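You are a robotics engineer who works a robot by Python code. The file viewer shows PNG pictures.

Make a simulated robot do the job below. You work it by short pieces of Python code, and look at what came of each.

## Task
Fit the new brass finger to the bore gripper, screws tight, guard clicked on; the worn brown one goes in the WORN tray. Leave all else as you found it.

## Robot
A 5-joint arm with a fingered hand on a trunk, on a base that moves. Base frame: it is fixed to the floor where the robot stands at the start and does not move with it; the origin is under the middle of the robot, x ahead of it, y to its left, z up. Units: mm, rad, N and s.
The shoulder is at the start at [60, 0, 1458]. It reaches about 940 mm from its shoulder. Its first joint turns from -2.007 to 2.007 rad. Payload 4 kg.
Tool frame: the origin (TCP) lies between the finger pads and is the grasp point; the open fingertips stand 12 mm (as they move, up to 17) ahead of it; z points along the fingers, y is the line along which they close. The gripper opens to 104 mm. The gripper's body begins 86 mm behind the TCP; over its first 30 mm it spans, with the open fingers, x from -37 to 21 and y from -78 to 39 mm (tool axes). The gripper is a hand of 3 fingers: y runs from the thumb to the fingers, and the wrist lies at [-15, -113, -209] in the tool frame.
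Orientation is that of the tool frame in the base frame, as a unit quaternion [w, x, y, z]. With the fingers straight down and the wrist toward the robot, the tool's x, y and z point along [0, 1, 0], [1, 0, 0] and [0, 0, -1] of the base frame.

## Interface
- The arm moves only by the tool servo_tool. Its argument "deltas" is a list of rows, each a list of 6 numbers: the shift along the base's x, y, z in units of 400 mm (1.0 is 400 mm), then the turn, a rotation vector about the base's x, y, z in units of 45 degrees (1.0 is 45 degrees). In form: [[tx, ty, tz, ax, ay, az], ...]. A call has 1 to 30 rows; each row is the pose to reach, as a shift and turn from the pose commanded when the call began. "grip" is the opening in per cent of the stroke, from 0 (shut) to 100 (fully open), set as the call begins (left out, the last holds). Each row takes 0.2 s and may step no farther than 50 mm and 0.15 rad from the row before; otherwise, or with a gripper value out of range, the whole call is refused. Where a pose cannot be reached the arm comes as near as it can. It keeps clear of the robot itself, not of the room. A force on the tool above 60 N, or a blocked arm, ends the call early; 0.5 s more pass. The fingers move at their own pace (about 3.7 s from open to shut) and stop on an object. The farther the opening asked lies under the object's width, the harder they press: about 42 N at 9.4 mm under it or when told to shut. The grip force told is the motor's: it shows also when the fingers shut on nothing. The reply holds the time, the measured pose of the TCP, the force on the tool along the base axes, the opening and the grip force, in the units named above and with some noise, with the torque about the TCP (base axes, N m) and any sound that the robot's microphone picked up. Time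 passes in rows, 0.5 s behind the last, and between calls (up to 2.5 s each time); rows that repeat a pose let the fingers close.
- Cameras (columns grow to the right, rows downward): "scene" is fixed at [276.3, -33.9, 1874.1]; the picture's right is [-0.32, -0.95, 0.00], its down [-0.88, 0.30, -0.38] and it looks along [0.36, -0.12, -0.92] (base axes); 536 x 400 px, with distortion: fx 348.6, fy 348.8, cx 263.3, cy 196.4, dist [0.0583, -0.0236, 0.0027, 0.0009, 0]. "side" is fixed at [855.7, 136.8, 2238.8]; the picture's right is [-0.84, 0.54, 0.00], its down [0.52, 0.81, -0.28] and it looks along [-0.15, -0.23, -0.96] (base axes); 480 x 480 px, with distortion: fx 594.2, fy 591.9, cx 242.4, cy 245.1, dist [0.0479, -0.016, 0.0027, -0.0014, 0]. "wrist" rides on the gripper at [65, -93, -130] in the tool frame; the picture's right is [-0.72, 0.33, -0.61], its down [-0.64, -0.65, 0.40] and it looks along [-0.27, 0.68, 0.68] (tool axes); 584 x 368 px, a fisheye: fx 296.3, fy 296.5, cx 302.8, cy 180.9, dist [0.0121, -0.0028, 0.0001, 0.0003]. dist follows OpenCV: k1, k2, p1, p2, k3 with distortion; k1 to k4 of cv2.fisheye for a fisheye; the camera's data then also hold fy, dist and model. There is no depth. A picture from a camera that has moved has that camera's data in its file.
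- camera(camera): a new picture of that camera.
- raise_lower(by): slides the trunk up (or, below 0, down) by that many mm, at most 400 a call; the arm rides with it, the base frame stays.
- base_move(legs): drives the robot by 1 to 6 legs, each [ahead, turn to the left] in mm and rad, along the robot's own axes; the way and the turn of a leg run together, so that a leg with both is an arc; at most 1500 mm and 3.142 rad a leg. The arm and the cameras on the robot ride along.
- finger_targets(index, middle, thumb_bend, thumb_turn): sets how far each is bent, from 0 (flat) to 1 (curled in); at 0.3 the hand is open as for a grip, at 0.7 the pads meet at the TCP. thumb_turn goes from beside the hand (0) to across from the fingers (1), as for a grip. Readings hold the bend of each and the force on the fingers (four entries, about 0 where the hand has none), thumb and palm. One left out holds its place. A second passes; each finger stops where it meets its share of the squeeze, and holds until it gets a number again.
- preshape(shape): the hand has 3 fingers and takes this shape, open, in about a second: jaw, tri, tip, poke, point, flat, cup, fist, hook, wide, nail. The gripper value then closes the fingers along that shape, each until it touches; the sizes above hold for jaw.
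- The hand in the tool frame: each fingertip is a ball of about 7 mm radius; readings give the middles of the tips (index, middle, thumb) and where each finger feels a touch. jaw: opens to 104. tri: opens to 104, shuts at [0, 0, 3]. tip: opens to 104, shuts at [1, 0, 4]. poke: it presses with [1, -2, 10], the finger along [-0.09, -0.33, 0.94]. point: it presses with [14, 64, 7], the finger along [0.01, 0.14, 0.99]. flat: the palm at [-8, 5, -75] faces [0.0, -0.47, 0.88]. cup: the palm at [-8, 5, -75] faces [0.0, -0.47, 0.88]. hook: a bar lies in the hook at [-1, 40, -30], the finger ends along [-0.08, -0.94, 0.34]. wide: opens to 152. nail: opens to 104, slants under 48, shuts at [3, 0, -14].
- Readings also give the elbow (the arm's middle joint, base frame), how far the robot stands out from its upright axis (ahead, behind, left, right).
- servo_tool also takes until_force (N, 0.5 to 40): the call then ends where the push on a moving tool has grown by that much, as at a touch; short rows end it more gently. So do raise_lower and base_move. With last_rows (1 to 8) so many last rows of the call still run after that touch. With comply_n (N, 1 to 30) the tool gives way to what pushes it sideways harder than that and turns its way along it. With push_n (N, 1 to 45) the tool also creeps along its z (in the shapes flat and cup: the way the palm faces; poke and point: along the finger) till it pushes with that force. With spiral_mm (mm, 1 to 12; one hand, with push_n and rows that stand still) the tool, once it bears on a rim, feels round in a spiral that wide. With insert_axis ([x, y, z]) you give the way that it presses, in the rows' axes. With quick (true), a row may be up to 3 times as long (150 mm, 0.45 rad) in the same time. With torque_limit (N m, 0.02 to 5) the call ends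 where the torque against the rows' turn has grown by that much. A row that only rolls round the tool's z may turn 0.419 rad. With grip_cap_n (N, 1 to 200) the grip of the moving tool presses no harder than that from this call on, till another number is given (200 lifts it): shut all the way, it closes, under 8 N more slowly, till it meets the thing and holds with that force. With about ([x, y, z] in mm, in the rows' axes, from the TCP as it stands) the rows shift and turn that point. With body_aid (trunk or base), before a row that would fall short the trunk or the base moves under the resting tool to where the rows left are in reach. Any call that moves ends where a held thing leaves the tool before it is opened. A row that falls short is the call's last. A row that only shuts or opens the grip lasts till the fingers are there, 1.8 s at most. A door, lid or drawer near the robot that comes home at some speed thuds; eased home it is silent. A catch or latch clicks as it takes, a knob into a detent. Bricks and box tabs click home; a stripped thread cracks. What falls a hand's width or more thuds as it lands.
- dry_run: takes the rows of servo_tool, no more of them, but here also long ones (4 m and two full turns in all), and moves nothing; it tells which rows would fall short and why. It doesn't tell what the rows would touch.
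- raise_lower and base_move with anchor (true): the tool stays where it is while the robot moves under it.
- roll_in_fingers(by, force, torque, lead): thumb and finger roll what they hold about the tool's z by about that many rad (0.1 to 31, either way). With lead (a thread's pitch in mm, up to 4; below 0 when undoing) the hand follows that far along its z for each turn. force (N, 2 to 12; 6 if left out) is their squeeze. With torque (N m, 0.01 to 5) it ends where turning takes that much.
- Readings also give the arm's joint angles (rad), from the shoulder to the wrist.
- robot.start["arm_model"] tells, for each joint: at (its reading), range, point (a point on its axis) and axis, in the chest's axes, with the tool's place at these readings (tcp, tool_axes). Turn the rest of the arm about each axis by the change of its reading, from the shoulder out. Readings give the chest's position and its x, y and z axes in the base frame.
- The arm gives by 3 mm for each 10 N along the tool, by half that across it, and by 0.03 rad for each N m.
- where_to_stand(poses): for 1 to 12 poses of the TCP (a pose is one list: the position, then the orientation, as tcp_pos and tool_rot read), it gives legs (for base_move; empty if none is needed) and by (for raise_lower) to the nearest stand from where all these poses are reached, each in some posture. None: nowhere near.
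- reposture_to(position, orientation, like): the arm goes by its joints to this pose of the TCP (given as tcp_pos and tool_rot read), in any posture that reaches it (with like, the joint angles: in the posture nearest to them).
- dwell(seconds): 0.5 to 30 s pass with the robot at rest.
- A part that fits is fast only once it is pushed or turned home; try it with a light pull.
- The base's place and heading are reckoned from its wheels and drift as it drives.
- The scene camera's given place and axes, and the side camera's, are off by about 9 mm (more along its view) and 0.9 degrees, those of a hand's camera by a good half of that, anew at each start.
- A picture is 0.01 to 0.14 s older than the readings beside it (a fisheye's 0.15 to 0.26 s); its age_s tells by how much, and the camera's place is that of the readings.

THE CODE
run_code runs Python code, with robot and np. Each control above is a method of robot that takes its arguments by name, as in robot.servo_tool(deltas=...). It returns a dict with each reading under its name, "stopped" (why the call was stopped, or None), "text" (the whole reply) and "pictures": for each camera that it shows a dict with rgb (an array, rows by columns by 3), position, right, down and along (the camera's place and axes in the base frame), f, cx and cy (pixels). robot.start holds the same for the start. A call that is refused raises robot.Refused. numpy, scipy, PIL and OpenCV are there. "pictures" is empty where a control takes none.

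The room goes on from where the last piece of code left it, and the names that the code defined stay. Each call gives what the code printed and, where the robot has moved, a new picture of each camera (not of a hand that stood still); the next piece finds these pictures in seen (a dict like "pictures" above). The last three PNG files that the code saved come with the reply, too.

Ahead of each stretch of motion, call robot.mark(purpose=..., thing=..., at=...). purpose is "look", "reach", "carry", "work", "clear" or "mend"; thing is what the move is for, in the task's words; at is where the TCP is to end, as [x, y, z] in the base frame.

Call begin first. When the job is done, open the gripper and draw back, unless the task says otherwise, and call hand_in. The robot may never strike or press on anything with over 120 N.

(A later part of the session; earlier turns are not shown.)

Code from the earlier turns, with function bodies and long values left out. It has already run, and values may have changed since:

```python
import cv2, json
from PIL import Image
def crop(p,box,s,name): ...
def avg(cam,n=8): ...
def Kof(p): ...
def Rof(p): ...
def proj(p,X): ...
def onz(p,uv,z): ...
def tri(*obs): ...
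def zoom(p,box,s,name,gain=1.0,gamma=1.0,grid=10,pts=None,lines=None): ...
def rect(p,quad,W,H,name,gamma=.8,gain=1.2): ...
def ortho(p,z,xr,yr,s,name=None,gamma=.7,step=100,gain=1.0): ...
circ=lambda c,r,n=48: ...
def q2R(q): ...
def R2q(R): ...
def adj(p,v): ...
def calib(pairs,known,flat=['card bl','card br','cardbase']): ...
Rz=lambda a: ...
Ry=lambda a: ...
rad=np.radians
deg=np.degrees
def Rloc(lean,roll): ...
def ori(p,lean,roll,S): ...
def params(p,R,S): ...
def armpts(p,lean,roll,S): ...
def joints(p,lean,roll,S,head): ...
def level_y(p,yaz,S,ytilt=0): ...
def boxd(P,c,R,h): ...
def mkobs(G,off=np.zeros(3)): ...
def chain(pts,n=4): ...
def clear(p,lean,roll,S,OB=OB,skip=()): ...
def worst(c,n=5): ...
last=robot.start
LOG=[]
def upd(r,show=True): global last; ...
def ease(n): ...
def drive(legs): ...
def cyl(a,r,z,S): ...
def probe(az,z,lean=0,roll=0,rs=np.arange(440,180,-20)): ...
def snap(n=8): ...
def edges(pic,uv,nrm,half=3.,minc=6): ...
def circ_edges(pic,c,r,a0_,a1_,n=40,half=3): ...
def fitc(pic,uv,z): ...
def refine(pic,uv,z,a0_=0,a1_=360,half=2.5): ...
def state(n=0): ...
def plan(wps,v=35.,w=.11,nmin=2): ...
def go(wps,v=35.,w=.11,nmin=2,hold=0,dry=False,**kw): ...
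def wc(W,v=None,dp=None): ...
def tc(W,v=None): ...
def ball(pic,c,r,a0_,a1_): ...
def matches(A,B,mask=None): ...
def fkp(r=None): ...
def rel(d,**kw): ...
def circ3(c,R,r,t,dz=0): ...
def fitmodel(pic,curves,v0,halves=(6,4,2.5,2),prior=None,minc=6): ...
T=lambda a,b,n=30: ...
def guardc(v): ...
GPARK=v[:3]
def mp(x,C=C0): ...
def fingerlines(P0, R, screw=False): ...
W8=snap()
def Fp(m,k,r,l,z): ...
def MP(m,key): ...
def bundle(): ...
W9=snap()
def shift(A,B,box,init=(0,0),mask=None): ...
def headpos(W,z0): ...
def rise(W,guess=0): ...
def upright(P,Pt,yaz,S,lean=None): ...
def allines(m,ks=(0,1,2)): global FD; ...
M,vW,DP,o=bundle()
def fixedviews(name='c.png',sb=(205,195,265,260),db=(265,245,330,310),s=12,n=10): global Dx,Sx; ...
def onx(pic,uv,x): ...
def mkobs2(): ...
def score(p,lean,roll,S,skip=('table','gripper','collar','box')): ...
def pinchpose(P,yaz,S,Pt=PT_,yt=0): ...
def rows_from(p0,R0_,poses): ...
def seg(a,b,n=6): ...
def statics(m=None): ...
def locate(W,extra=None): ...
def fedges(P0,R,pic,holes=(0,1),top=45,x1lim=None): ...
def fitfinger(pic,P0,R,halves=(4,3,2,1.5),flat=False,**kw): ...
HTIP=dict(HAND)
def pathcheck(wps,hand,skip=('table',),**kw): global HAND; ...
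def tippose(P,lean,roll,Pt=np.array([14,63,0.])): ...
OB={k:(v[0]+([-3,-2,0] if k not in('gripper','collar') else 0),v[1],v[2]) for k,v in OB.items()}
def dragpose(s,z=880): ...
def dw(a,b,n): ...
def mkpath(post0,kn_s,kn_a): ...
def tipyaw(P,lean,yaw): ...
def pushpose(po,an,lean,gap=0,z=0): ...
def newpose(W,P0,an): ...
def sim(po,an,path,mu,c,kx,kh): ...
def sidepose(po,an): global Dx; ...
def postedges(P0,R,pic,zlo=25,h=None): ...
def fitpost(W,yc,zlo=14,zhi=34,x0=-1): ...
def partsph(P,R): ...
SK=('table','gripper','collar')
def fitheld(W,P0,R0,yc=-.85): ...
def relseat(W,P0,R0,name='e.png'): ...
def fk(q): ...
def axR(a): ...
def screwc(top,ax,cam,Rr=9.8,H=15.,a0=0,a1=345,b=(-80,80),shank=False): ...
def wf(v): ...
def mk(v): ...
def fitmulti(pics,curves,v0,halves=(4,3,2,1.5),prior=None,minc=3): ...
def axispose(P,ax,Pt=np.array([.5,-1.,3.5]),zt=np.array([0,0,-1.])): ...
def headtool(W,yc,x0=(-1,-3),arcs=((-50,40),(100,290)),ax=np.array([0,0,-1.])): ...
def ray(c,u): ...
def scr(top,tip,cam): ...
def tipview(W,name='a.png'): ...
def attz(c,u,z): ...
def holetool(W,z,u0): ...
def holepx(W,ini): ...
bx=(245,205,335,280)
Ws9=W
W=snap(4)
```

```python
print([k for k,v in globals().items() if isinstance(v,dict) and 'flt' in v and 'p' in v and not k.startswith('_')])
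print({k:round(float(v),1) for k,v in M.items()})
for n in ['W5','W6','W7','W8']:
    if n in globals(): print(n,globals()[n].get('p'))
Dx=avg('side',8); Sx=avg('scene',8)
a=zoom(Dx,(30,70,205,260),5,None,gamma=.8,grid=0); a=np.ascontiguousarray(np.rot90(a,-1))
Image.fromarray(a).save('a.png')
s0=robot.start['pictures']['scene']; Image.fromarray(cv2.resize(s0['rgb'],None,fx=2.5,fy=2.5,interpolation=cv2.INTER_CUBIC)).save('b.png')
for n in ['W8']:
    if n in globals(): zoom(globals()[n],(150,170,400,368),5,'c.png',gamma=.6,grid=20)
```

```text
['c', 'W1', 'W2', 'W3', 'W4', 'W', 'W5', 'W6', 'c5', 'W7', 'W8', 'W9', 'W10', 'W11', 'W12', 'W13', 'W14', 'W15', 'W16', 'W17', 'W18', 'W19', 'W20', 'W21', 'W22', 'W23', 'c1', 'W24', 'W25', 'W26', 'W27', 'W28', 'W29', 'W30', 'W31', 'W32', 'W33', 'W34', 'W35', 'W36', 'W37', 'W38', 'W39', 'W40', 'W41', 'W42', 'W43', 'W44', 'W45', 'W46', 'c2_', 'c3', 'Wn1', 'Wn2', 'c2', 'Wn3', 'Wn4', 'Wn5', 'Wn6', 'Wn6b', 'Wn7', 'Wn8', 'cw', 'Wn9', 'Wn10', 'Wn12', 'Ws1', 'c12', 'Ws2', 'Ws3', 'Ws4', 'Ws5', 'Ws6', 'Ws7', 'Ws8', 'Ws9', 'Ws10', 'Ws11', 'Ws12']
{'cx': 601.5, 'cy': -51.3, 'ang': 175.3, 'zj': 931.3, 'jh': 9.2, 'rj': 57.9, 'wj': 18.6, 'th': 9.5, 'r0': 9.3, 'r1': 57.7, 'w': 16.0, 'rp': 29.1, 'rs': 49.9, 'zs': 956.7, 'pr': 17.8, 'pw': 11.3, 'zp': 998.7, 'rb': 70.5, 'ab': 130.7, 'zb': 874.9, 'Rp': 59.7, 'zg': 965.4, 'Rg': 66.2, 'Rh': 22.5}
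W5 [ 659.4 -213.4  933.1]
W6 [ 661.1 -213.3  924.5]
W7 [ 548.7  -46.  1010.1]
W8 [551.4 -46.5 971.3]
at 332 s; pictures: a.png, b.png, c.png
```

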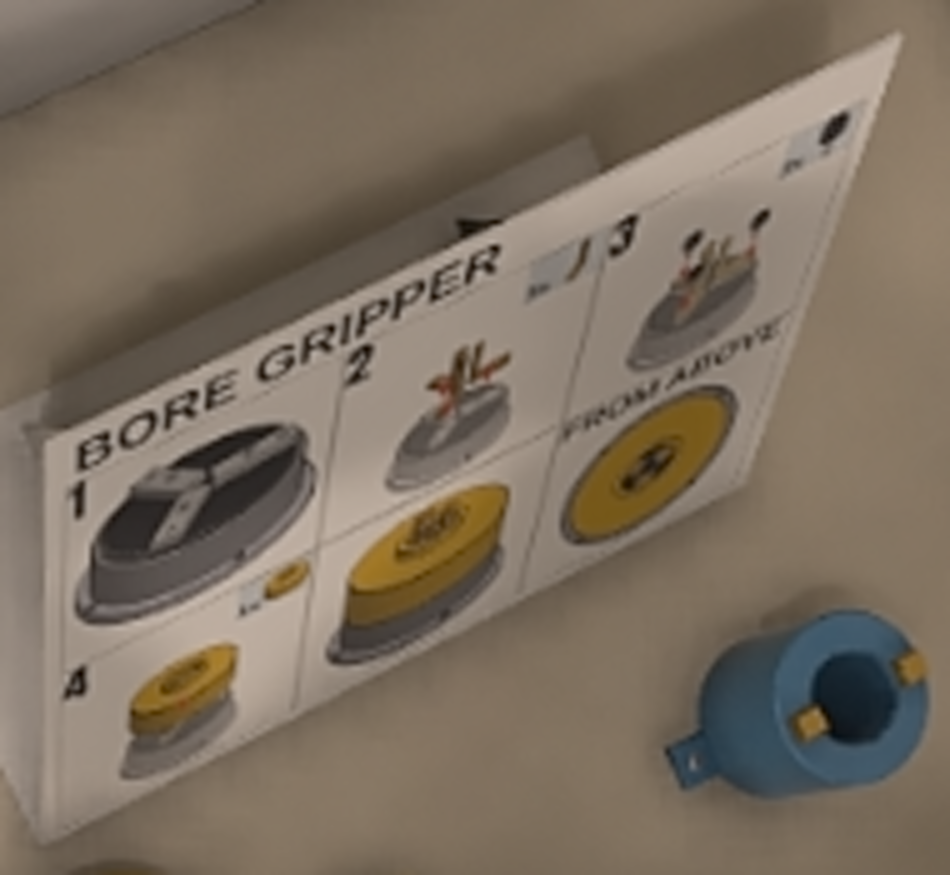

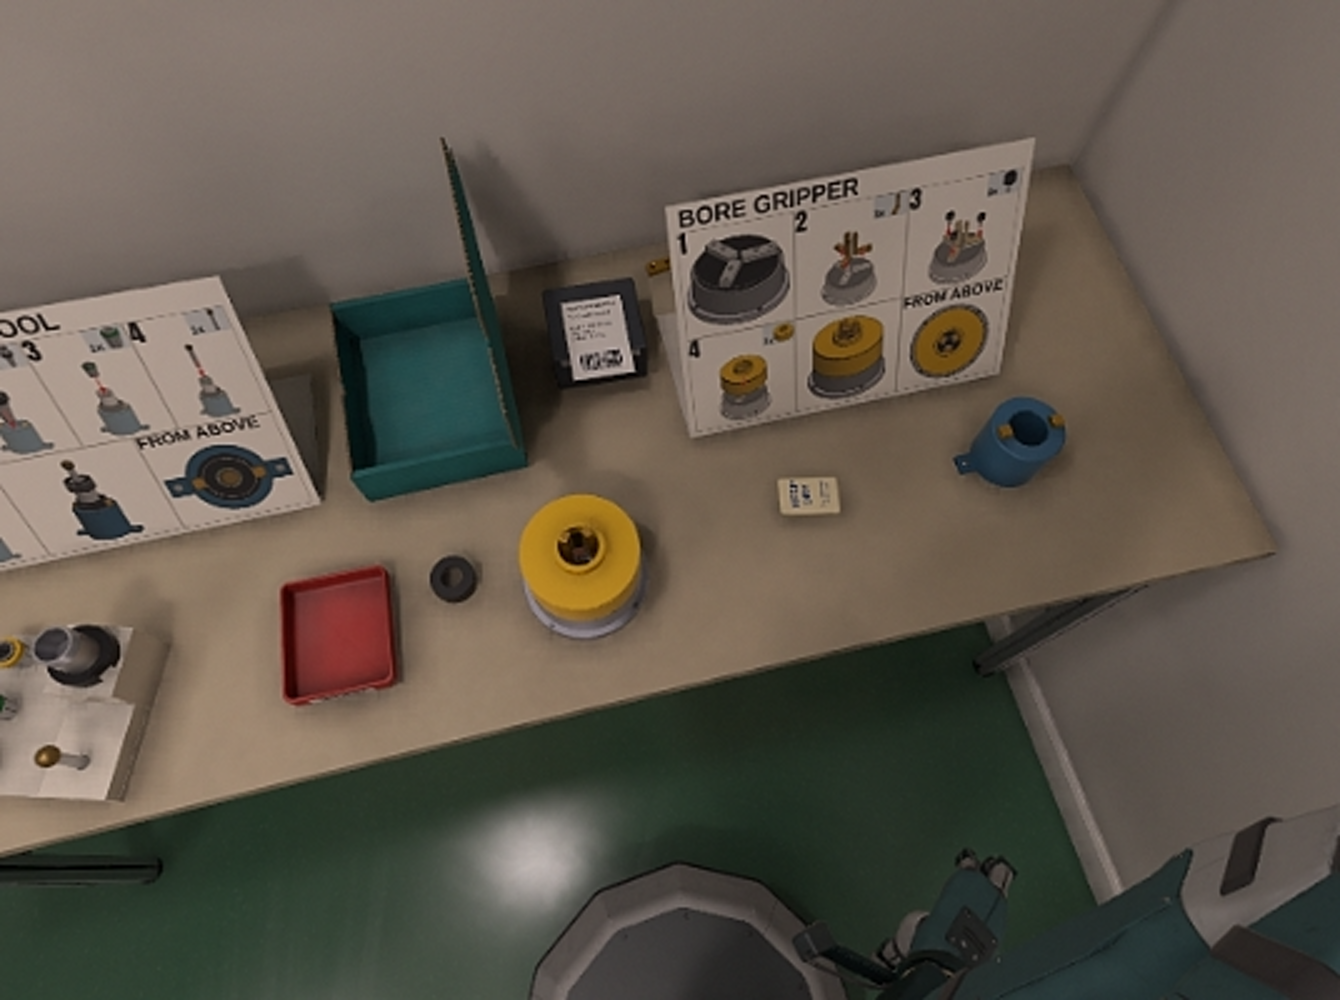

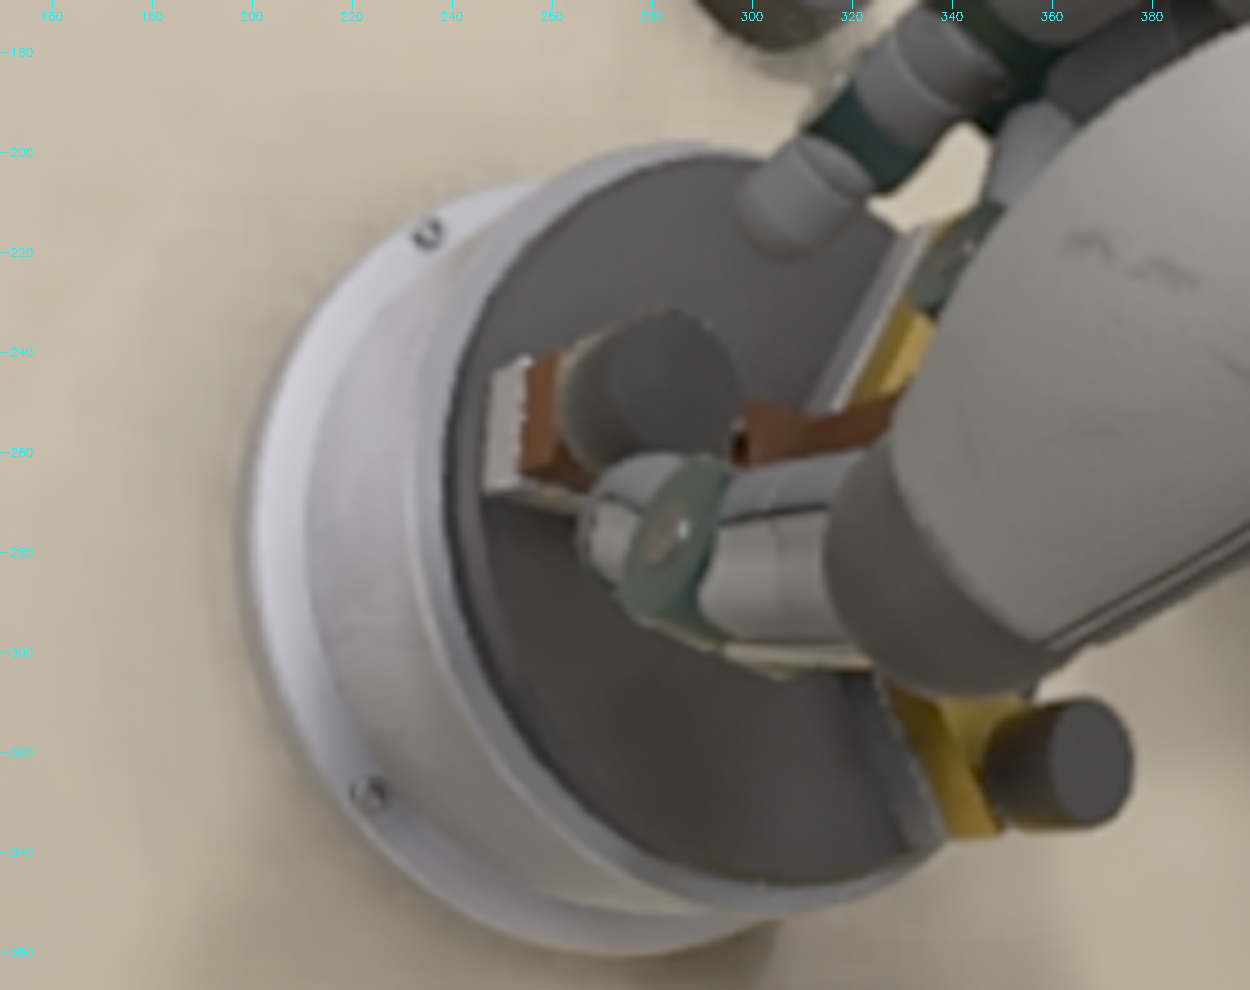

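```python
upd(robot.roll_in_fingers(by=1.2,force=12))
W=snap(4); Ws13=W
print('rise',rise(W,0))
ims=[]
for n in ['W4','W5','W7','W13','W20','W21','W22','W23','W24','W25','W26','Wn8']:
    w=globals()[n]; a=zoom(w,(0,0,584,368),1,None,gamma=.7,grid=0); cv2.putText(a,n,(5,20),0,.7,(255,255,0),2); ims.append(a)
Image.fromarray(np.vstack([np.hstack(ims[i:i+3]) for i in range(0,12,3)])).save('a.png')
```

```text
time_s: 339.4 | tcp_pos: [552.8, -46.8, 956.9] | wrist_force: [-1.1, 0.6, -0.2] | torque: [-0.03, 0.0, 0.0] | width: 27.4 | grip_force: 0.0 | shape: tip | bend: [0.6, 0.95, 0.6, 1.0] | finger forces: [0.0, 0.0, 0.0, 0.1, 0.0, 0.1] | fingertips: [[2.8, 19.0, 4.3], [-8.2, -3.3, -51.7], [-2.4, -19.9, 2.5]] | joint angles: [-0.744, 1.372, 0.0, 2.316, 0.0, -1.194, -0.01]
   >> it turns too hard, or the strokes slip, at about 0.15 N m ['mean force: [0.21, 0.18, 0.06]', 'fingers rolled: 0.803', 'strokes: 2', 'stopped: it turns too hard, or the strokes slip, at about 0.15 N m']
rise (0.27, 0.17, array([-1.513,  0.528]))
at 339 s; pictures: scene, wrist, side, a.png
```

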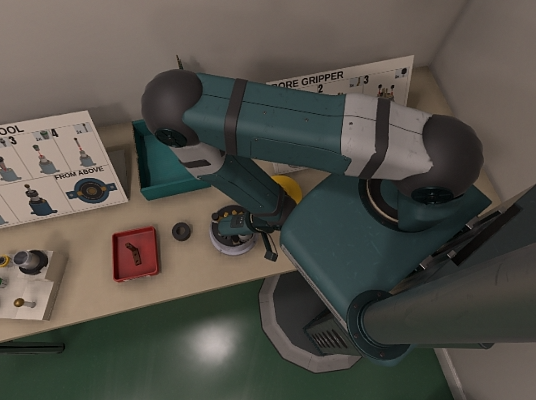

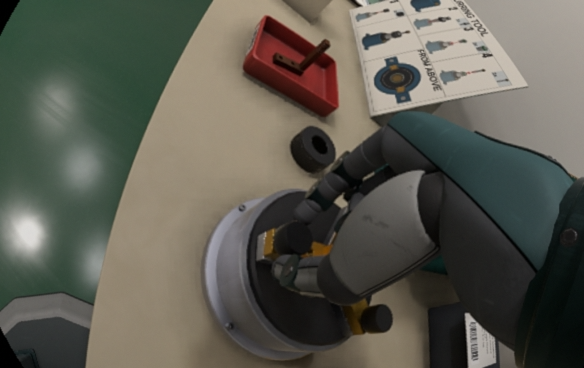

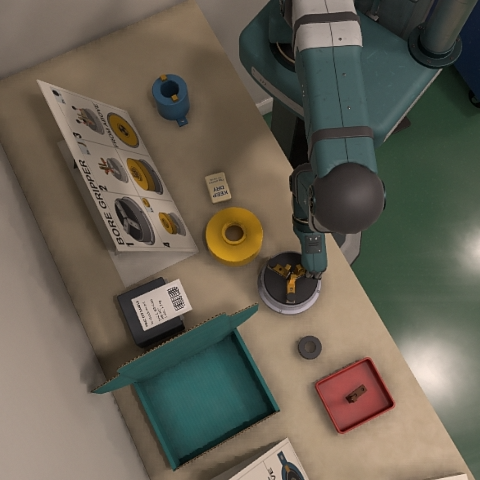

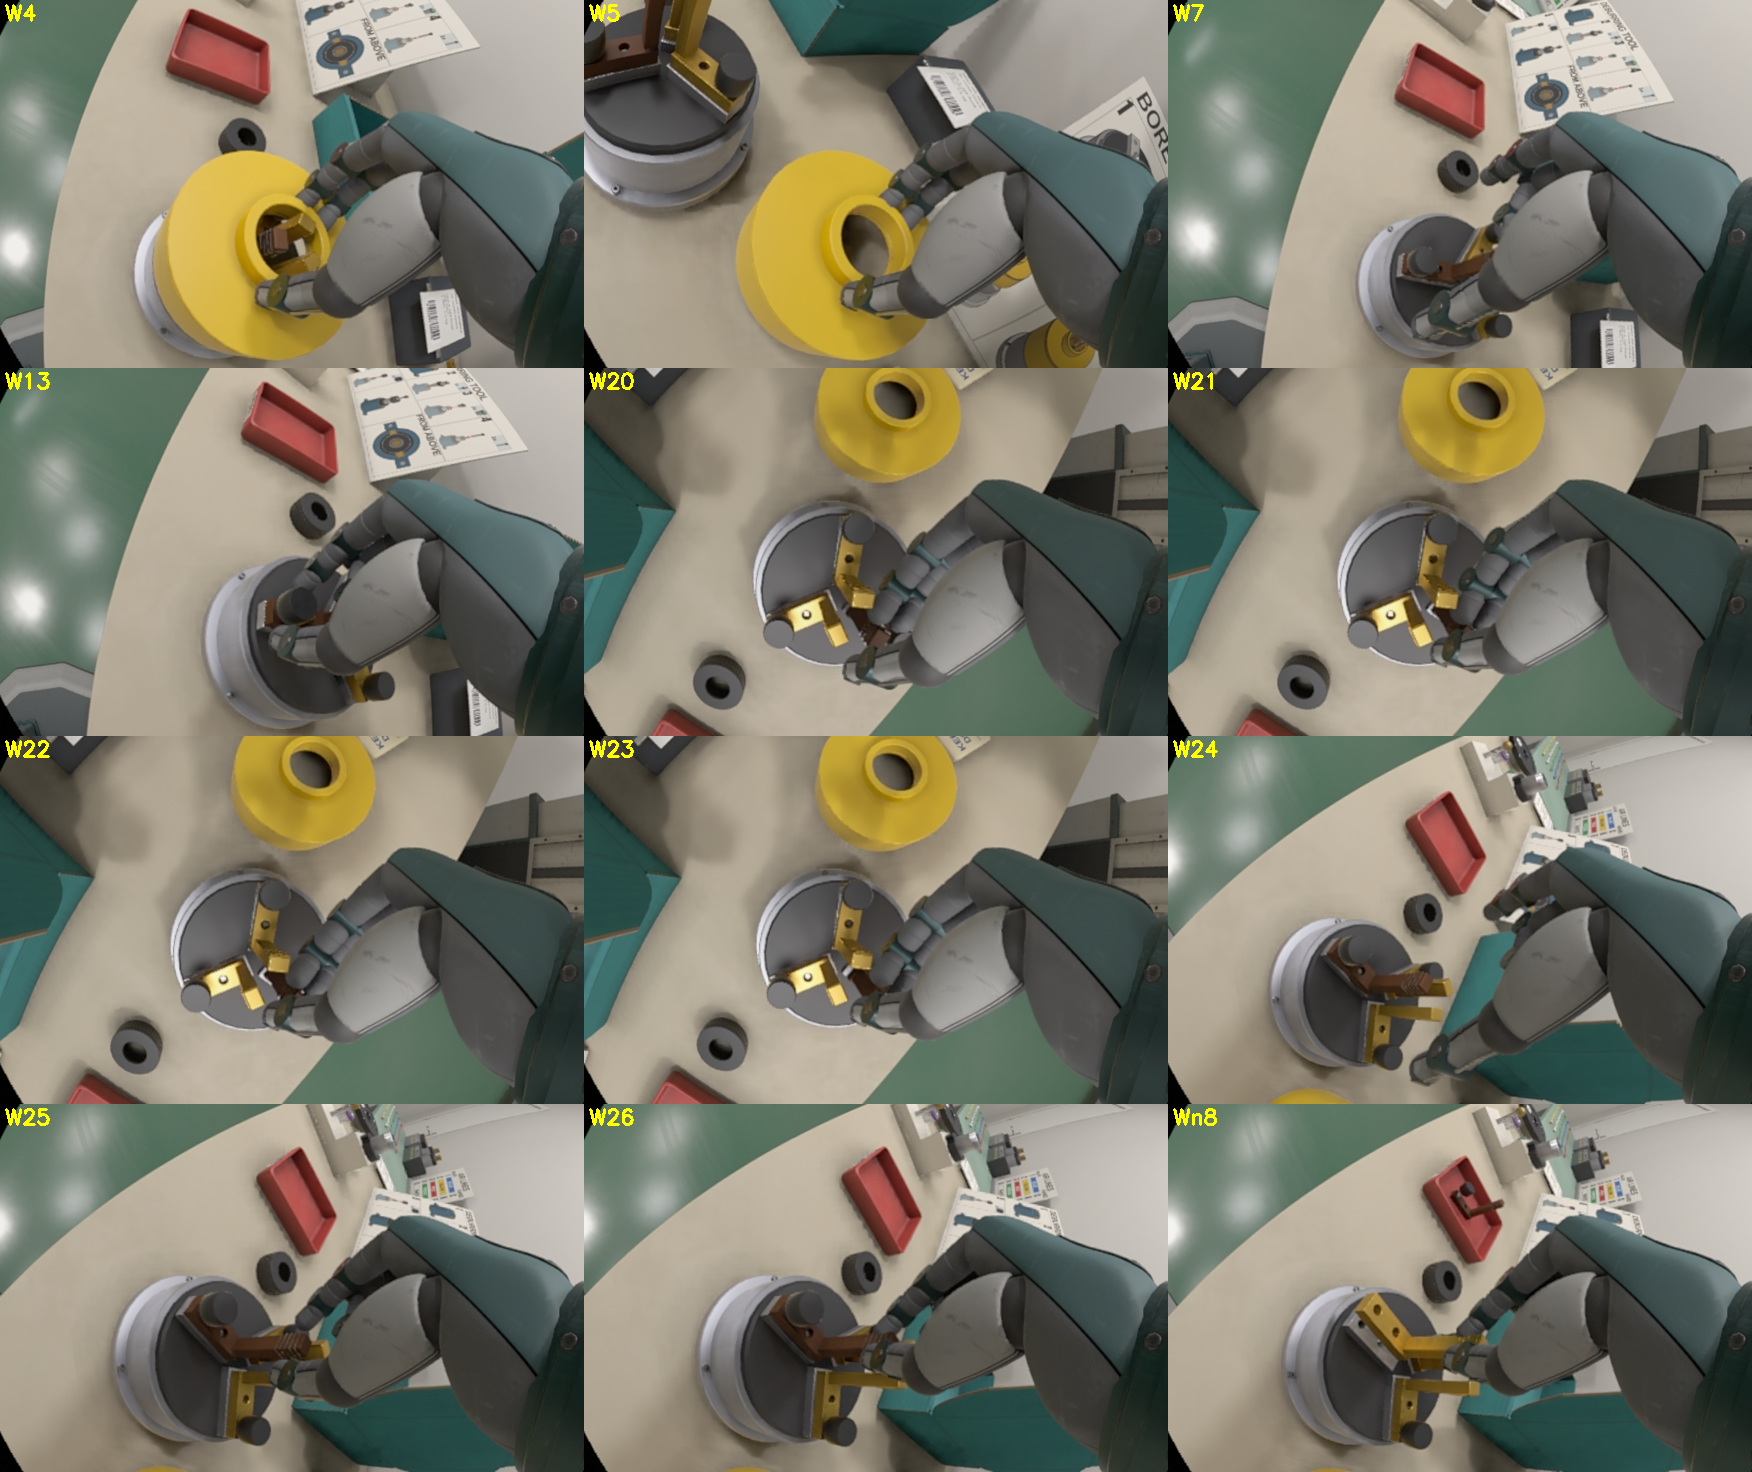

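```python
ims=[]
for n,k,arc in [('W5',1,(0,345)),('W5',2,(0,100)),('W20',1,(0,345)),('W20',2,(0,345)),('W24',1,(0,345)),('W24',2,(30,200)),('Wn8',1,(0,345)),('Wn9',2,(60,200))]:
    w=globals()[n]; cc=wc(w)
    Pk=lambda k:(Fp(M,k,M['rp'],0,M['zj']),Rz(rad(M['ang']+120*k)))
    kk=k if n=='W20' else 1
    C=fedges(*Pk(kk),cc,holes=(0,),x1lim=8)
    v,m,cnt=fitmodel(cc,lambda v:[q-v for q in C],np.zeros(3),halves=(4,3,2,2),prior=lambda v:v*.3,minc=4)
    cc=wc(w,dp=np.r_[0,0,0,v]); h=MP(M,('head',k))
    z,m2,c2n=fitmodel(cc,lambda v:[circ3(h+[0,0,v[0]],np.eye(3),v[1],T(*arc,24))],[0,9.6],halves=(3,2,1.5),minc=3,prior=lambda v:[(v[1]-9.6)*4])
    print(n,k,v.round(1),round(m,2),'dz',z.round(2),round(m2,2),c2n)
    u=proj(cc,h-[0,0,8]).astype(int); u=np.clip(u,[30,30],[554,338]); ims.append(zoom(w,(u[0]-30,u[1]-30,u[0]+30,u[1]+30),7,None,gamma=.55,lines=[proj(cc,l) for l in [circ3(h,np.eye(3),9.6,T(0,360,24))]+fingerlines(*Pk(k))[:2]]))
Image.fromarray(np.vstack([np.hstack(ims[:4]),np.hstack(ims[4:])])).save('a.png')
for i in range(1,12): print(i,LOG[i]['time_s'],LOG[i]['tcp_pos'],LOG[i]['wrist_force'],LOG[i]['width'],LOG[i]['grip_force'],[x for x in LOG[i]['text'].split('\n') if x.startswith(('touch','sound','stopped','heard','mean'))])
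```

```text
W5 1 [ 0.3 -0.9 -1.7] 0.42 dz [0.63 9.58] 0.08 2
W5 2 [ 0.3 -0.9 -1.7] 0.42 dz [0.  9.6] 0.0 0
W20 1 [-0.3 -0.7  0.5] 0.24 dz [-4.8 10. ] 0.28 16
W20 2 [-0.3  0.2 -1.2] 0.32 dz [1.08 9.68] 0.19 22
W24 1 [-1.8 -0.2 -0.5] 0.2 dz [0.84 9.61] 0.12 20
W24 2 [-1.8 -0.2 -0.5] 0.2 dz [0.37 9.73] 0.04 20
Wn8 1 [ 1.7  0.6 -0.2] 0.21 dz [0.4  9.44] 0.18 21
Wn9 2 [ 0.   0.9 -3.1] 0.25 dz [-1.03 10.49] 0.15 18
1 12.3 [581.9, -66.8, 1027.8] [0.2, 0.5, -0.1] 84.3 0.1 []
2 13.3 [603.4, -48.4, 996.5] [-0.6, -0.2, 0.3] 84.3 0.2 ['mean force: [-0.02, 0.65, 0.09]']
3 15.1 [605.5, -49.4, 977.4] [-0.2, 0.1, 1.2] 73.8 0.1 ['touch: [-, [-8.7, 44.4, 12.8], -]', "stopped in row 5: the force on the tool changed by as much as was asked; the commanded pose now lies on the row's line, as far along as the tool got"]
4 17.6 [604.4, -47.7, 976.7] [4.5, 0.3, -0.2] 40.4 34.7 ['mean force: [0.95, 0.3, 0.74]', 'touch: [[5.5, 24.5, 4.5], [-10.3, 21.5, 3.8], [0.0, -33.0, 3.5]]']
5 19.9 [602.8, -49.9, 995.8] [-0.3, 0.5, -1.5] 38.1 35.2 ['mean force: [-0.21, -0.06, -1.32]', 'touch: [[4.9, 23.2, 4.1], [-10.2, 17.9, 3.9], [1.6, -32.7, 2.8]]', 'heard: pop']
6 24.5 [659.4, -213.4, 933.1] [1.1, 0.3, -0.6] 37.4 34.9 ['touch: [[5.0, 23.0, 4.4], [-9.6, 19.2, 3.7], [1.5, -32.4, 2.9]]']
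7 25.9 [658.8, -212.8, 923.6] [0.0, 1.2, -0.5] 37.4 35.0 ['touch: [[5.2, 23.6, 4.0], [-9.9, 19.1, 3.4], [1.9, -33.3, 3.8]]', "stopped in row 4: the force on the tool changed by as much as was asked; the commanded pose now lies on the row's line, as far along as the tool got"]
8 27.2 [661.1, -213.3, 924.5] [0.4, 0.0, 0.4] 74.3 0.0 ['mean force: [0.1, -0.05, -0.46]']
9 30.1 [548.8, -45.7, 1009.8] [0.0, 1.1, 0.6] 73.0 0.1 []
10 31.0 [548.7, -46.0, 1010.1] [0.0, 0.5, -0.6] 98.2 0.1 []
11 33.1 [551.4, -46.5, 971.3] [-0.1, -0.1, 0.2] 35.9 0.1 []
at 339 s; pictures: a.png
```

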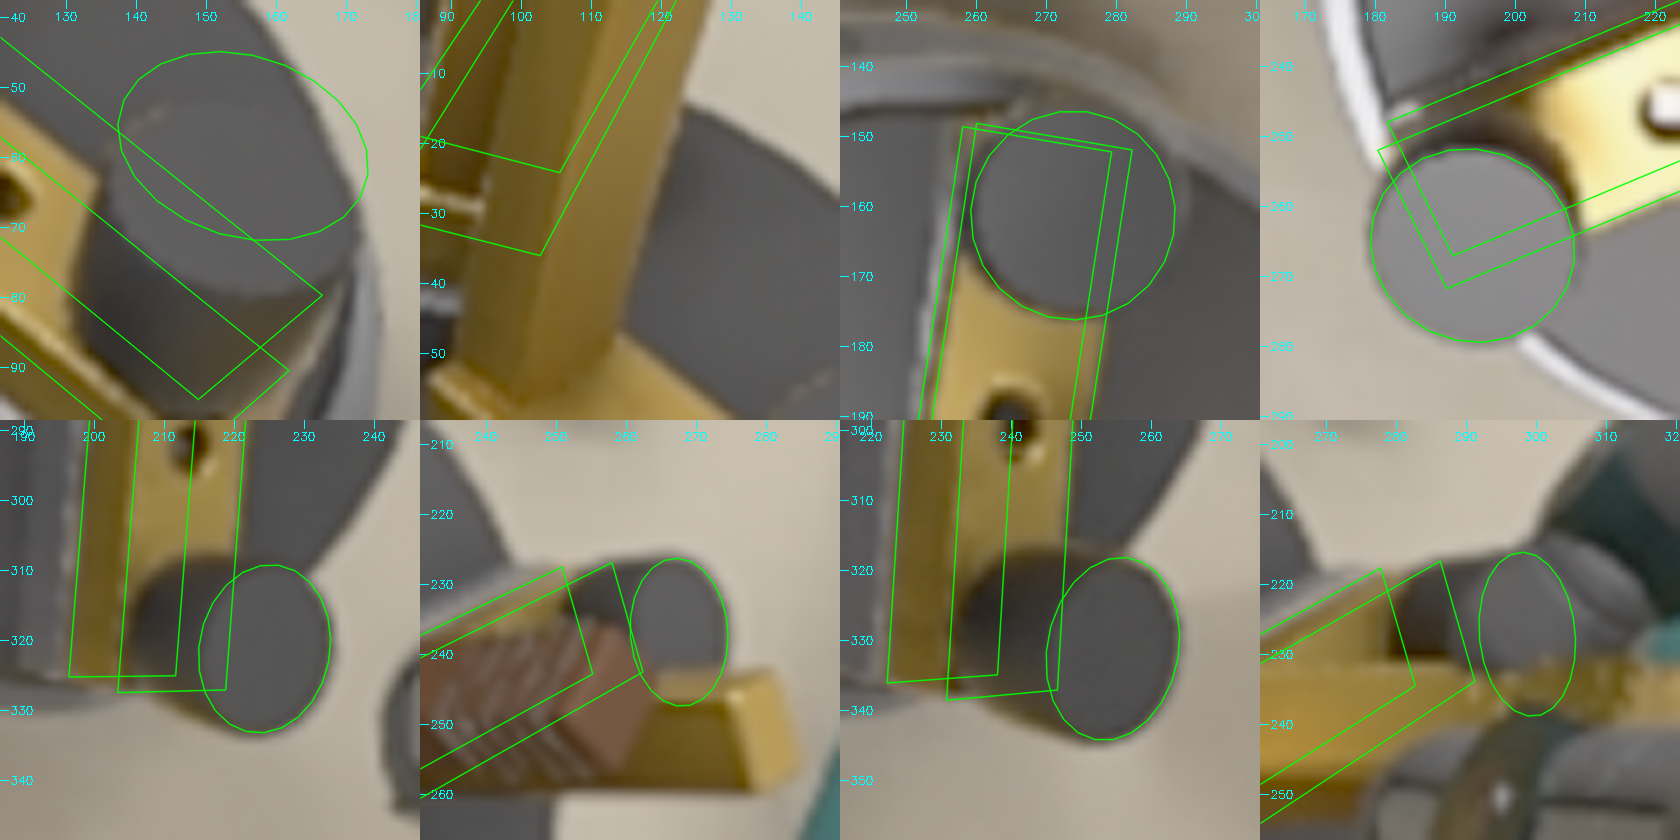

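```python
p,R,S=state(); l,ro,_=params(p,R,S)
OB['head0']=(MP(M,('head',0))-[0,0,12],Rz(rad(M['ang'])),np.array([9,9,12.]))
OB['guard']=(GPARK-[0,0,24],np.eye(3),np.array([66,66,24.])); OB['gcollar']=(GPARK+[0,0,7],np.eye(3),np.array([28,28,7.]))
GT=np.array([2.,-4.5,12.])
tG=tippose(GPARK,0,0,GT); print(GPARK,tG)
w9=[(p+[-1,0,20],0,0),((549,-62,985),0,0),((565,-105,985),0,0),((610,-160,975),0,0),(tG[0]+[-8,8,42],0,0),(tG[0]+[0,0,28],0,0)]
pc=pathcheck(w9,HTIP,skip=SK); print(pc)
print([armpts(np.array(q[0],float),0,0,S)[-1].round() for q in w9])
go(w9,dry=True)
```

```text
[ 653.556 -211.777  912.518] (array([ 658.476, -211.978,  924.518]), 0, 0)
[(('thumb', 'head0'), 0, [553.0, -47.0, 962.0]), (('index', 'head0'), 1, [553.0, -47.0, 962.0]), (('index', 'post0'), 3, [560.0, -92.0, 985.0]), (('middle', 'post0'), 6, [553.0, -47.0, 962.0]), (('index', 'post1'), 12, [571.0, -112.0, 984.0]), (('index', 'gcollar'), 15, [658.0, -212.0, 953.0])]
[np.float64(331.0), np.float64(316.0), np.float64(301.0), np.float64(304.0), np.float64(316.0), np.float64(330.0)]
DRY 8 every row is in reach
at 339 s; pictures: scene, wrist, side
```

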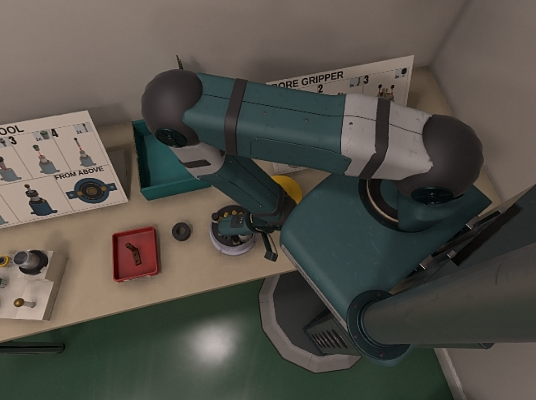

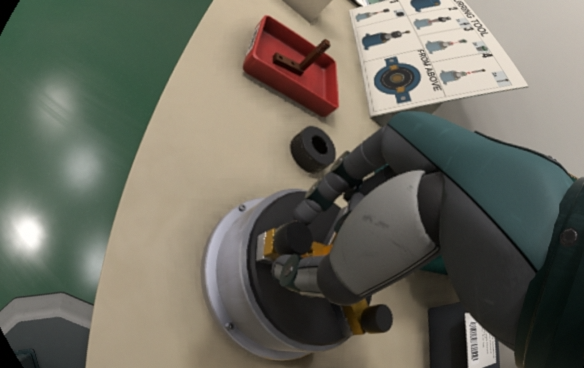

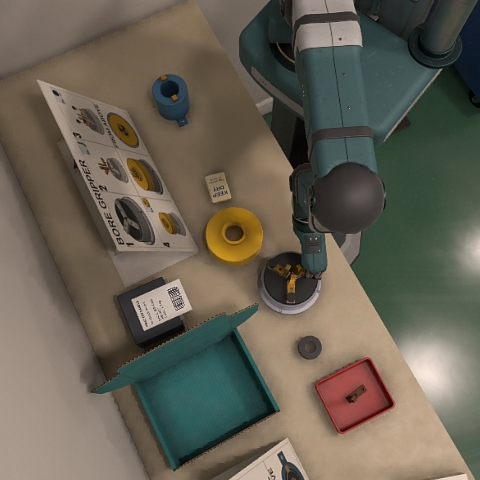

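```python
w9=[(p+[-.5,0,18],0,0),((547,-60,983),0,0),((545,-108,981),0,0),((578,-152,977),0,0),(tG[0]+[-18,10,42],0,0),(tG[0]+[0,0,28],0,0)]
pc=pathcheck(w9,HTIP,skip=SK+('head0',)); print(pc)
print([armpts(np.array(q[0],float),0,0,S)[-1].round() for q in w9])
if pc[0][1]>=5 and pc[1][1]>=9:
    robot.mark(purpose='reach',thing='guard',at=[float(x) for x in tG[0]])
    r=go(w9,v=18,w=.08,grip=30)
    if r and not r['stopped']:
        upd(robot.preshape(shape='jaw'))
        W=snap(3); Wg1=W; cw=wc(W)
        v,m,k=fitmodel(cw,guardc,[*GPARK,0,0,22.2,14,-48],prior=lambda v:np.r_[(v[2]-GPARK[2])*1,v[3:5]*200,(v[5:]-[22.2,14,-48])*2]); print(v,m,k)
        zoom(W,(100,120,420,368),3,'a.png',gamma=.7,grid=20,lines=[proj(cw,l) for l in guardc(v)])
```

```text
[(('middle', 'post0'), 6, [552.0, -47.0, 969.0]), (('index', 'post0'), 15, [546.0, -84.0, 982.0]), (('index', 'gcollar'), 15, [658.0, -212.0, 953.0]), (('thumb', 'gcollar'), 15, [658.0, -212.0, 953.0]), (('middle', 'post2'), 20, [553.0, -47.0, 962.0]), (('middle', 'post1'), 25, [546.0, -73.0, 982.0])]
[np.float64(333.0), np.float64(318.0), np.float64(299.0), np.float64(295.0), np.float64(312.0), np.float64(330.0)]
time_s: 342.7 | tcp_pos: [657.5, -213.3, 951.5] | wrist_force: [-0.3, -0.3, -0.2] | torque: [-0.03, -0.02, 0.0] | width: 33.4 | grip_force: 0.1 | shape: tip | bend: [0.58, 0.93, 0.56, 1.0] | finger forces: [0.0, 0.0, 0.1, 0.1, 0.1, 0.0] | fingertips: [[-0.3, 21.9, 3.6], [-8.6, -3.6, -46.8], [0.2, -23.9, 2.5]] | joint angles: [-0.033, 1.466, 0.0, 2.374, 0.0, -1.347, 0.005]
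   >> None ["joints allow a turn about the tool's z of: [0.0, 0.0]"]
time_s: 343.6 | tcp_pos: [657.4, -213.1, 951.4] | wrist_force: [-0.6, 0.8, 0.0] | torque: [0.01, -0.01, -0.04] | width: 93.9 | grip_force: 0.0 | shape: jaw | bend: [0.31, 0.35, 0.35, 0.98] | finger forces: [0.1, 0.0, 0.0, 0.0, 0.0, 0.0] | fingertips: [[4.6, 56.6, 3.4], [-11.1, 52.7, 4.2], [0.3, -57.8, 1.2]] | joint angles: [-0.033, 1.466, 0.0, 2.374, 0.0, -1.347, 0.005]
[ 650.69  -211.333  913.464   -0.       0.      22.101   13.976  -47.98 ] 0.1089195725288318 87
at 344 s; pictures: scene, wrist, side, a.png
```

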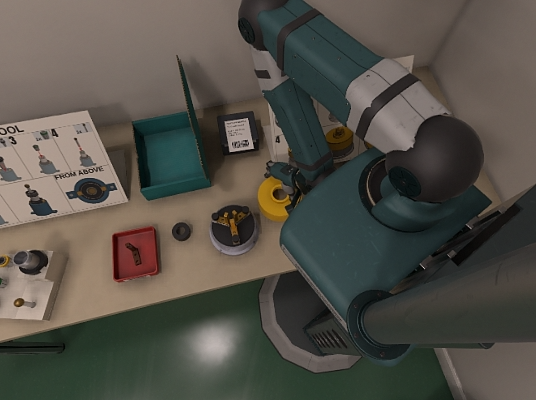

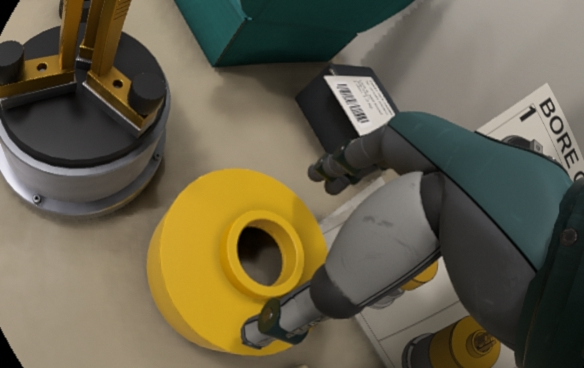

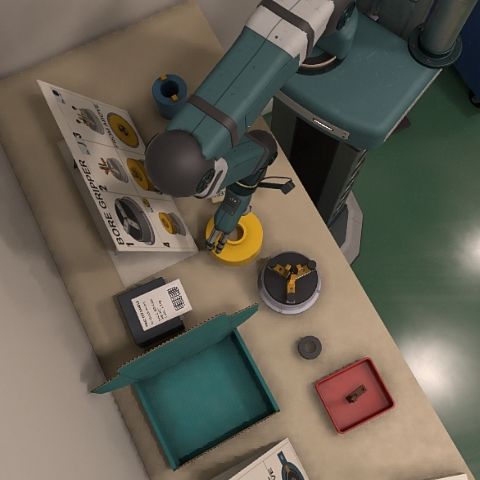

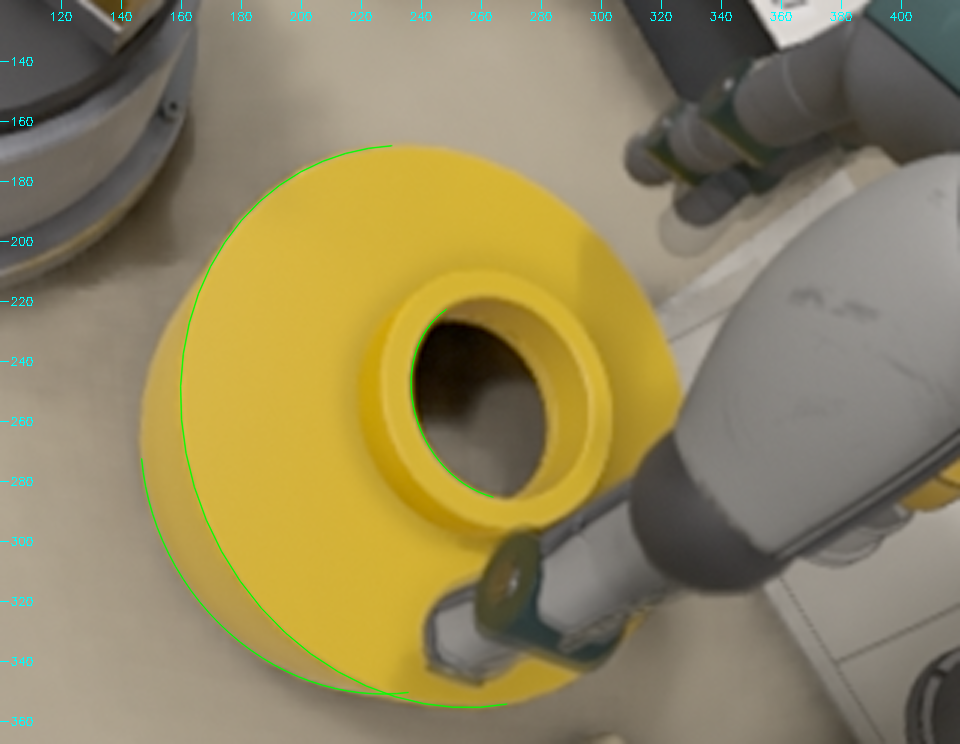

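```python
GP2=v[:3].copy(); GT=np.array([-.8,-4.,13.])
tG=tippose(GP2,0,0,GT); print(tG)
r=go([(tG[0]+[0,0,12],0,0),(tG[0]+[0,0,-1],0,0)],v=5,w=.08,grip=72,until_force=3)
W=snap(2); Wg2=W
def guardtool(W,init=None):
    q=dict(W); q['p']=np.zeros(3); cw=wc(q)
    v,m,k=fitmodel(cw,guardc,[*(W['R']@(GT if init is None else init)),0,0,22.2,14,-48],prior=lambda v:np.r_[v[3:5]*5,(v[5:]-[22.2,14,-48])*2])
    print('guard in tool',(W['R'].T@v[:3]).round(1),'tilt',deg(v[3:5]).round(1),v[5:].round(1),round(m,2),k); return v,[proj(cw,l) for l in guardc(v)]
v,L_=guardtool(W); g=W['R'].T@v[:3]
if abs(g[0])<4 and abs(g[1]+4)<4 and 9<g[2]<15:
    upd(robot.servo_tool(deltas=[[0]*6],grip=0,grip_cap_n=35))
    W=snap(2); Wg3=W; v,L_=guardtool(W)
zoom(W,(100,120,420,368),3,'a.png',gamma=.7,grid=20,lines=L_);
```

```text
(array([ 654.074, -209.057,  926.464]), 0, 0)
time_s: 348.4 | tcp_pos: [653.5, -208.4, 925.7] | wrist_force: [-0.3, -0.3, 0.1] | torque: [-0.01, 0.01, -0.02] | width: 73.1 | grip_force: 0.1 | shape: jaw | bend: [0.41, 0.41, 0.42, 0.99] | finger forces: [0.0, 0.1, 0.0, 0.0, 0.0, 0.0] | fingertips: [[6.5, 45.0, 3.8], [-11.1, 43.8, 4.0], [-1.1, -46.6, 3.0]] | joint angles: [-0.054, 1.541, 0.0, 2.299, 0.0, -1.347, 0.002]
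   >> None ["joints allow a turn about the tool's z of: [0.0, 0.0]"]
guard in tool [-0.7 -3.3 13.3] tilt [-0.2  0.2] [ 22.1  14.  -48. ] 0.09 87
time_s: 350.1 | tcp_pos: [653.4, -208.3, 925.9] | wrist_force: [-0.8, -0.4, -0.4] | torque: [0.02, 0.01, -0.03] | width: 44.2 | grip_force: 35.3 | shape: jaw | bend: [0.51, 0.52, 0.55, 1.0] | finger forces: [21.5, 11.6, 0.1, 0.0, 32.4, 0.1] | fingertips: [[7.3, 31.7, 4.7], [-10.8, 30.8, 4.6], [-0.2, -33.0, 2.9]] | joint angles: [-0.054, 1.541, 0.0, 2.3, 0.0, -1.347, 0.002]
   >> None ['mean force: [-0.13, -0.17, 0.13]', 'touch: [[6.0, 27.6, 3.4], [-8.3, 26.6, 4.7], [0.9, -28.4, 2.8]]', "joints allow a turn about the tool's z of: [0.0, 0.0]"]
guard in tool [-0.3 -1.6 12.4] tilt [-0.1  0.2] [ 22.2  14.1 -48. ] 0.11 86
at 350 s; pictures: scene, wrist, side, a.png
```

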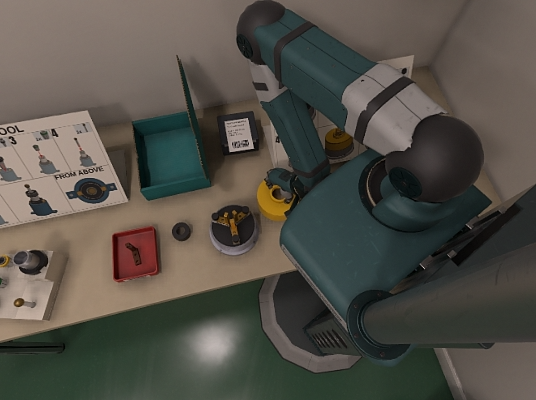

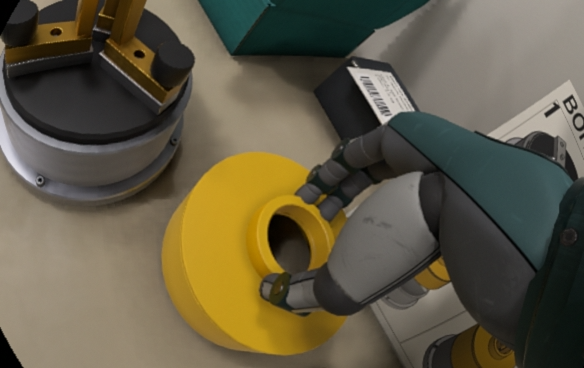

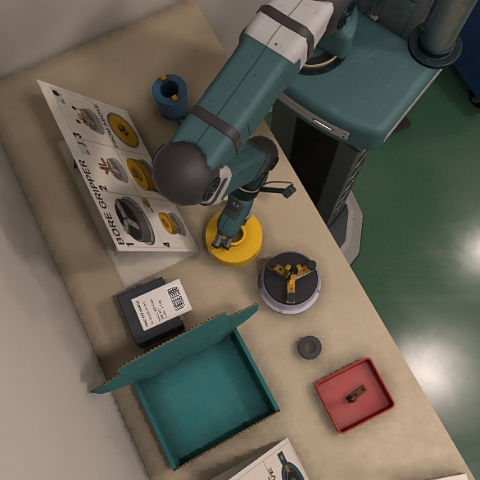

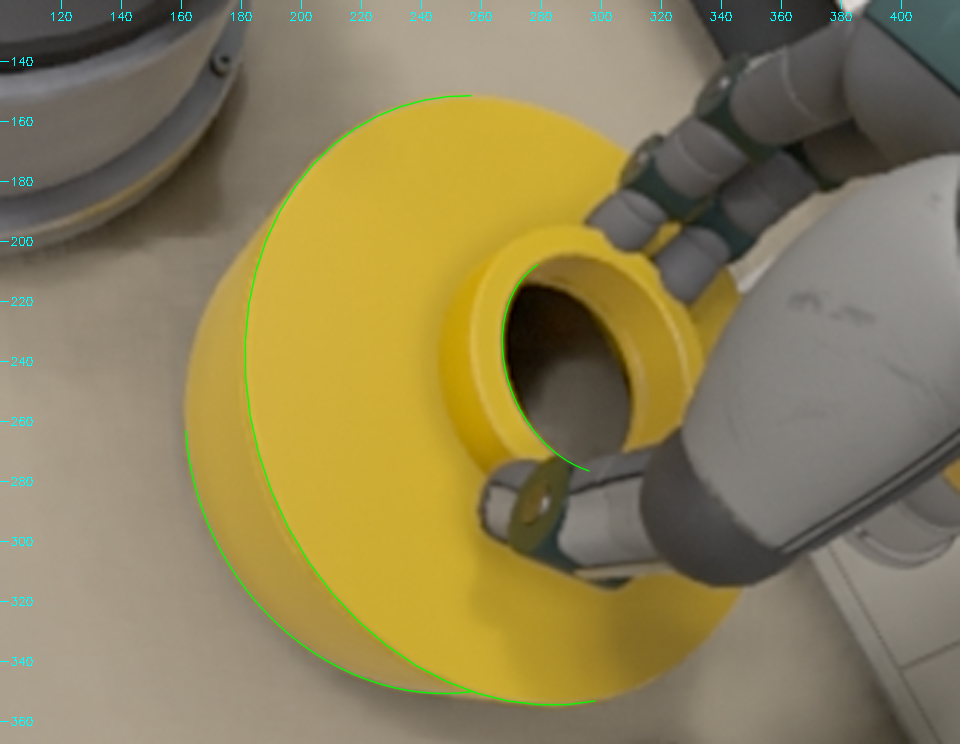

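```python
GT=W['R'].T@v[:3]; AXc=np.array([601.5,-51.3,965.5])
tH=tippose(AXc,0,0,GT); print(tH)
p,R,S=state()
w10=[(p+[0,0,15],0,0),((658,-208,985),0,0),((680,-180,1042),0,0),((668,-118,1069),0,0),((613,-52,1070),0,0),(tH[0]+[1,1,80],0,0),(tH[0]+[0,0,45],0,0)]
print([armpts(np.array(q[0],float),0,0,S)[-1].round() for q in w10])
robot.mark(purpose='carry',thing='guard',at=[float(x) for x in tH[0]])
r=go(w10,v=20,w=.08)
W=snap(3); Wg4=W; v,L_=guardtool(W); cw=wc(W)
print('guard centre',W['p']+v[:3],'fk',fk(last['joint angles'])[0]+v[:3])
a=zoom(W,(100,130,360,368),4,None,gamma=.7,grid=20); b=zoom(W,(100,130,360,368),4,None,gamma=.7,grid=20,lines=L_+[proj(cw,l) for l in allines(M)])
Image.fromarray(np.hstack([a,b])).save('a.png')
```

```text
(array([602.229, -49.861, 977.89 ]), 0, 0)
[np.float64(339.0), np.float64(302.0), np.float64(273.0), np.float64(272.0), np.float64(280.0), np.float64(286.0), np.float64(309.0)]
time_s: 353.8 | tcp_pos: [604.1, -51.0, 1023.1] | wrist_force: [0.3, 0.0, -1.5] | torque: [0.0, 0.03, -0.02] | width: 41.6 | grip_force: 35.4 | shape: jaw | bend: [0.52, 0.52, 0.55, 0.99] | finger forces: [22.8, 10.2, 0.1, 0.0, 33.3, 0.0] | fingertips: [[7.3, 31.7, 4.7], [-11.6, 29.6, 4.0], [2.0, -32.4, 3.4]] | joint angles: [-0.599, 1.122, 0.0, 2.442, 0.0, -1.063, -0.009]
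   >> None ['touch: [[7.6, 27.3, 3.9], [-9.9, 25.5, 4.6], [3.0, -29.9, 2.6]]', "joints allow a turn about the tool's z of: [0.0, 0.0]"]
guard in tool [ 1.1 -2.2 12.9] tilt [-0.1  0.3] [ 22.3  14.  -48. ] 0.11 87
guard centre [ 601.989  -52.225 1010.22 ] fk [ 601.657  -52.678 1010.866]
at 354 s; pictures: scene, wrist, side
```

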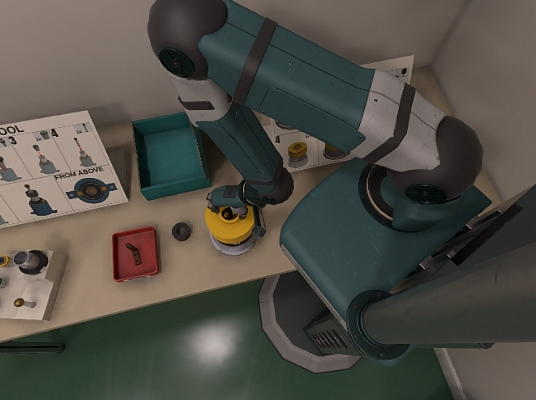

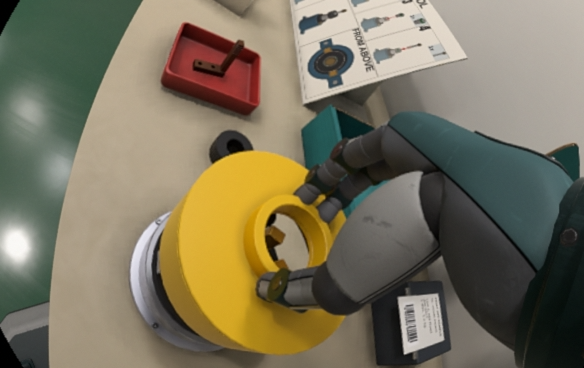

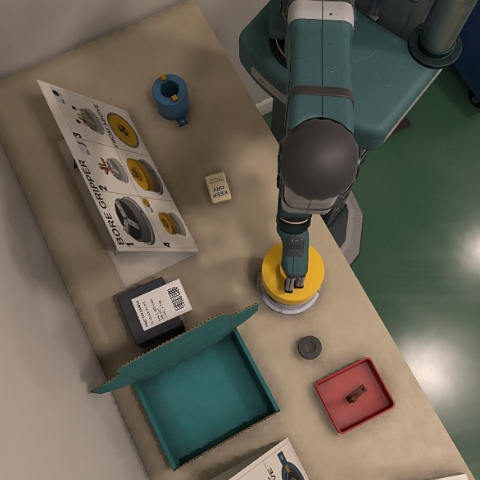

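```python
posts=[np.array([MP(M,(t,k,s)) for t,s in(('pto',-1),('pto',1),('pti',1),('pti',-1),('pto',-1))]) for k in range(3)]
bolts=np.array([MP(M,('bolt',k)) for k in range(4)])
rim=circ3([M['cx'],M['cy'],M['zj']-M['jh']],np.eye(3),M['Rp'],T(120,270,30))
ims=[]
for w in (Wg4,W8):
    cw=wc(w); bx=(120,190,320,360) if w is Wg4 else (190,190,390,360)
    ims.append(zoom(w,bx,5,None,gamma=.7,grid=20,lines=[proj(cw,l) for l in posts+[rim]],pts=proj(cw,bolts)))
Image.fromarray(np.hstack(ims)).save('b.png')
```

```text
at 354 s; pictures: b.png
```

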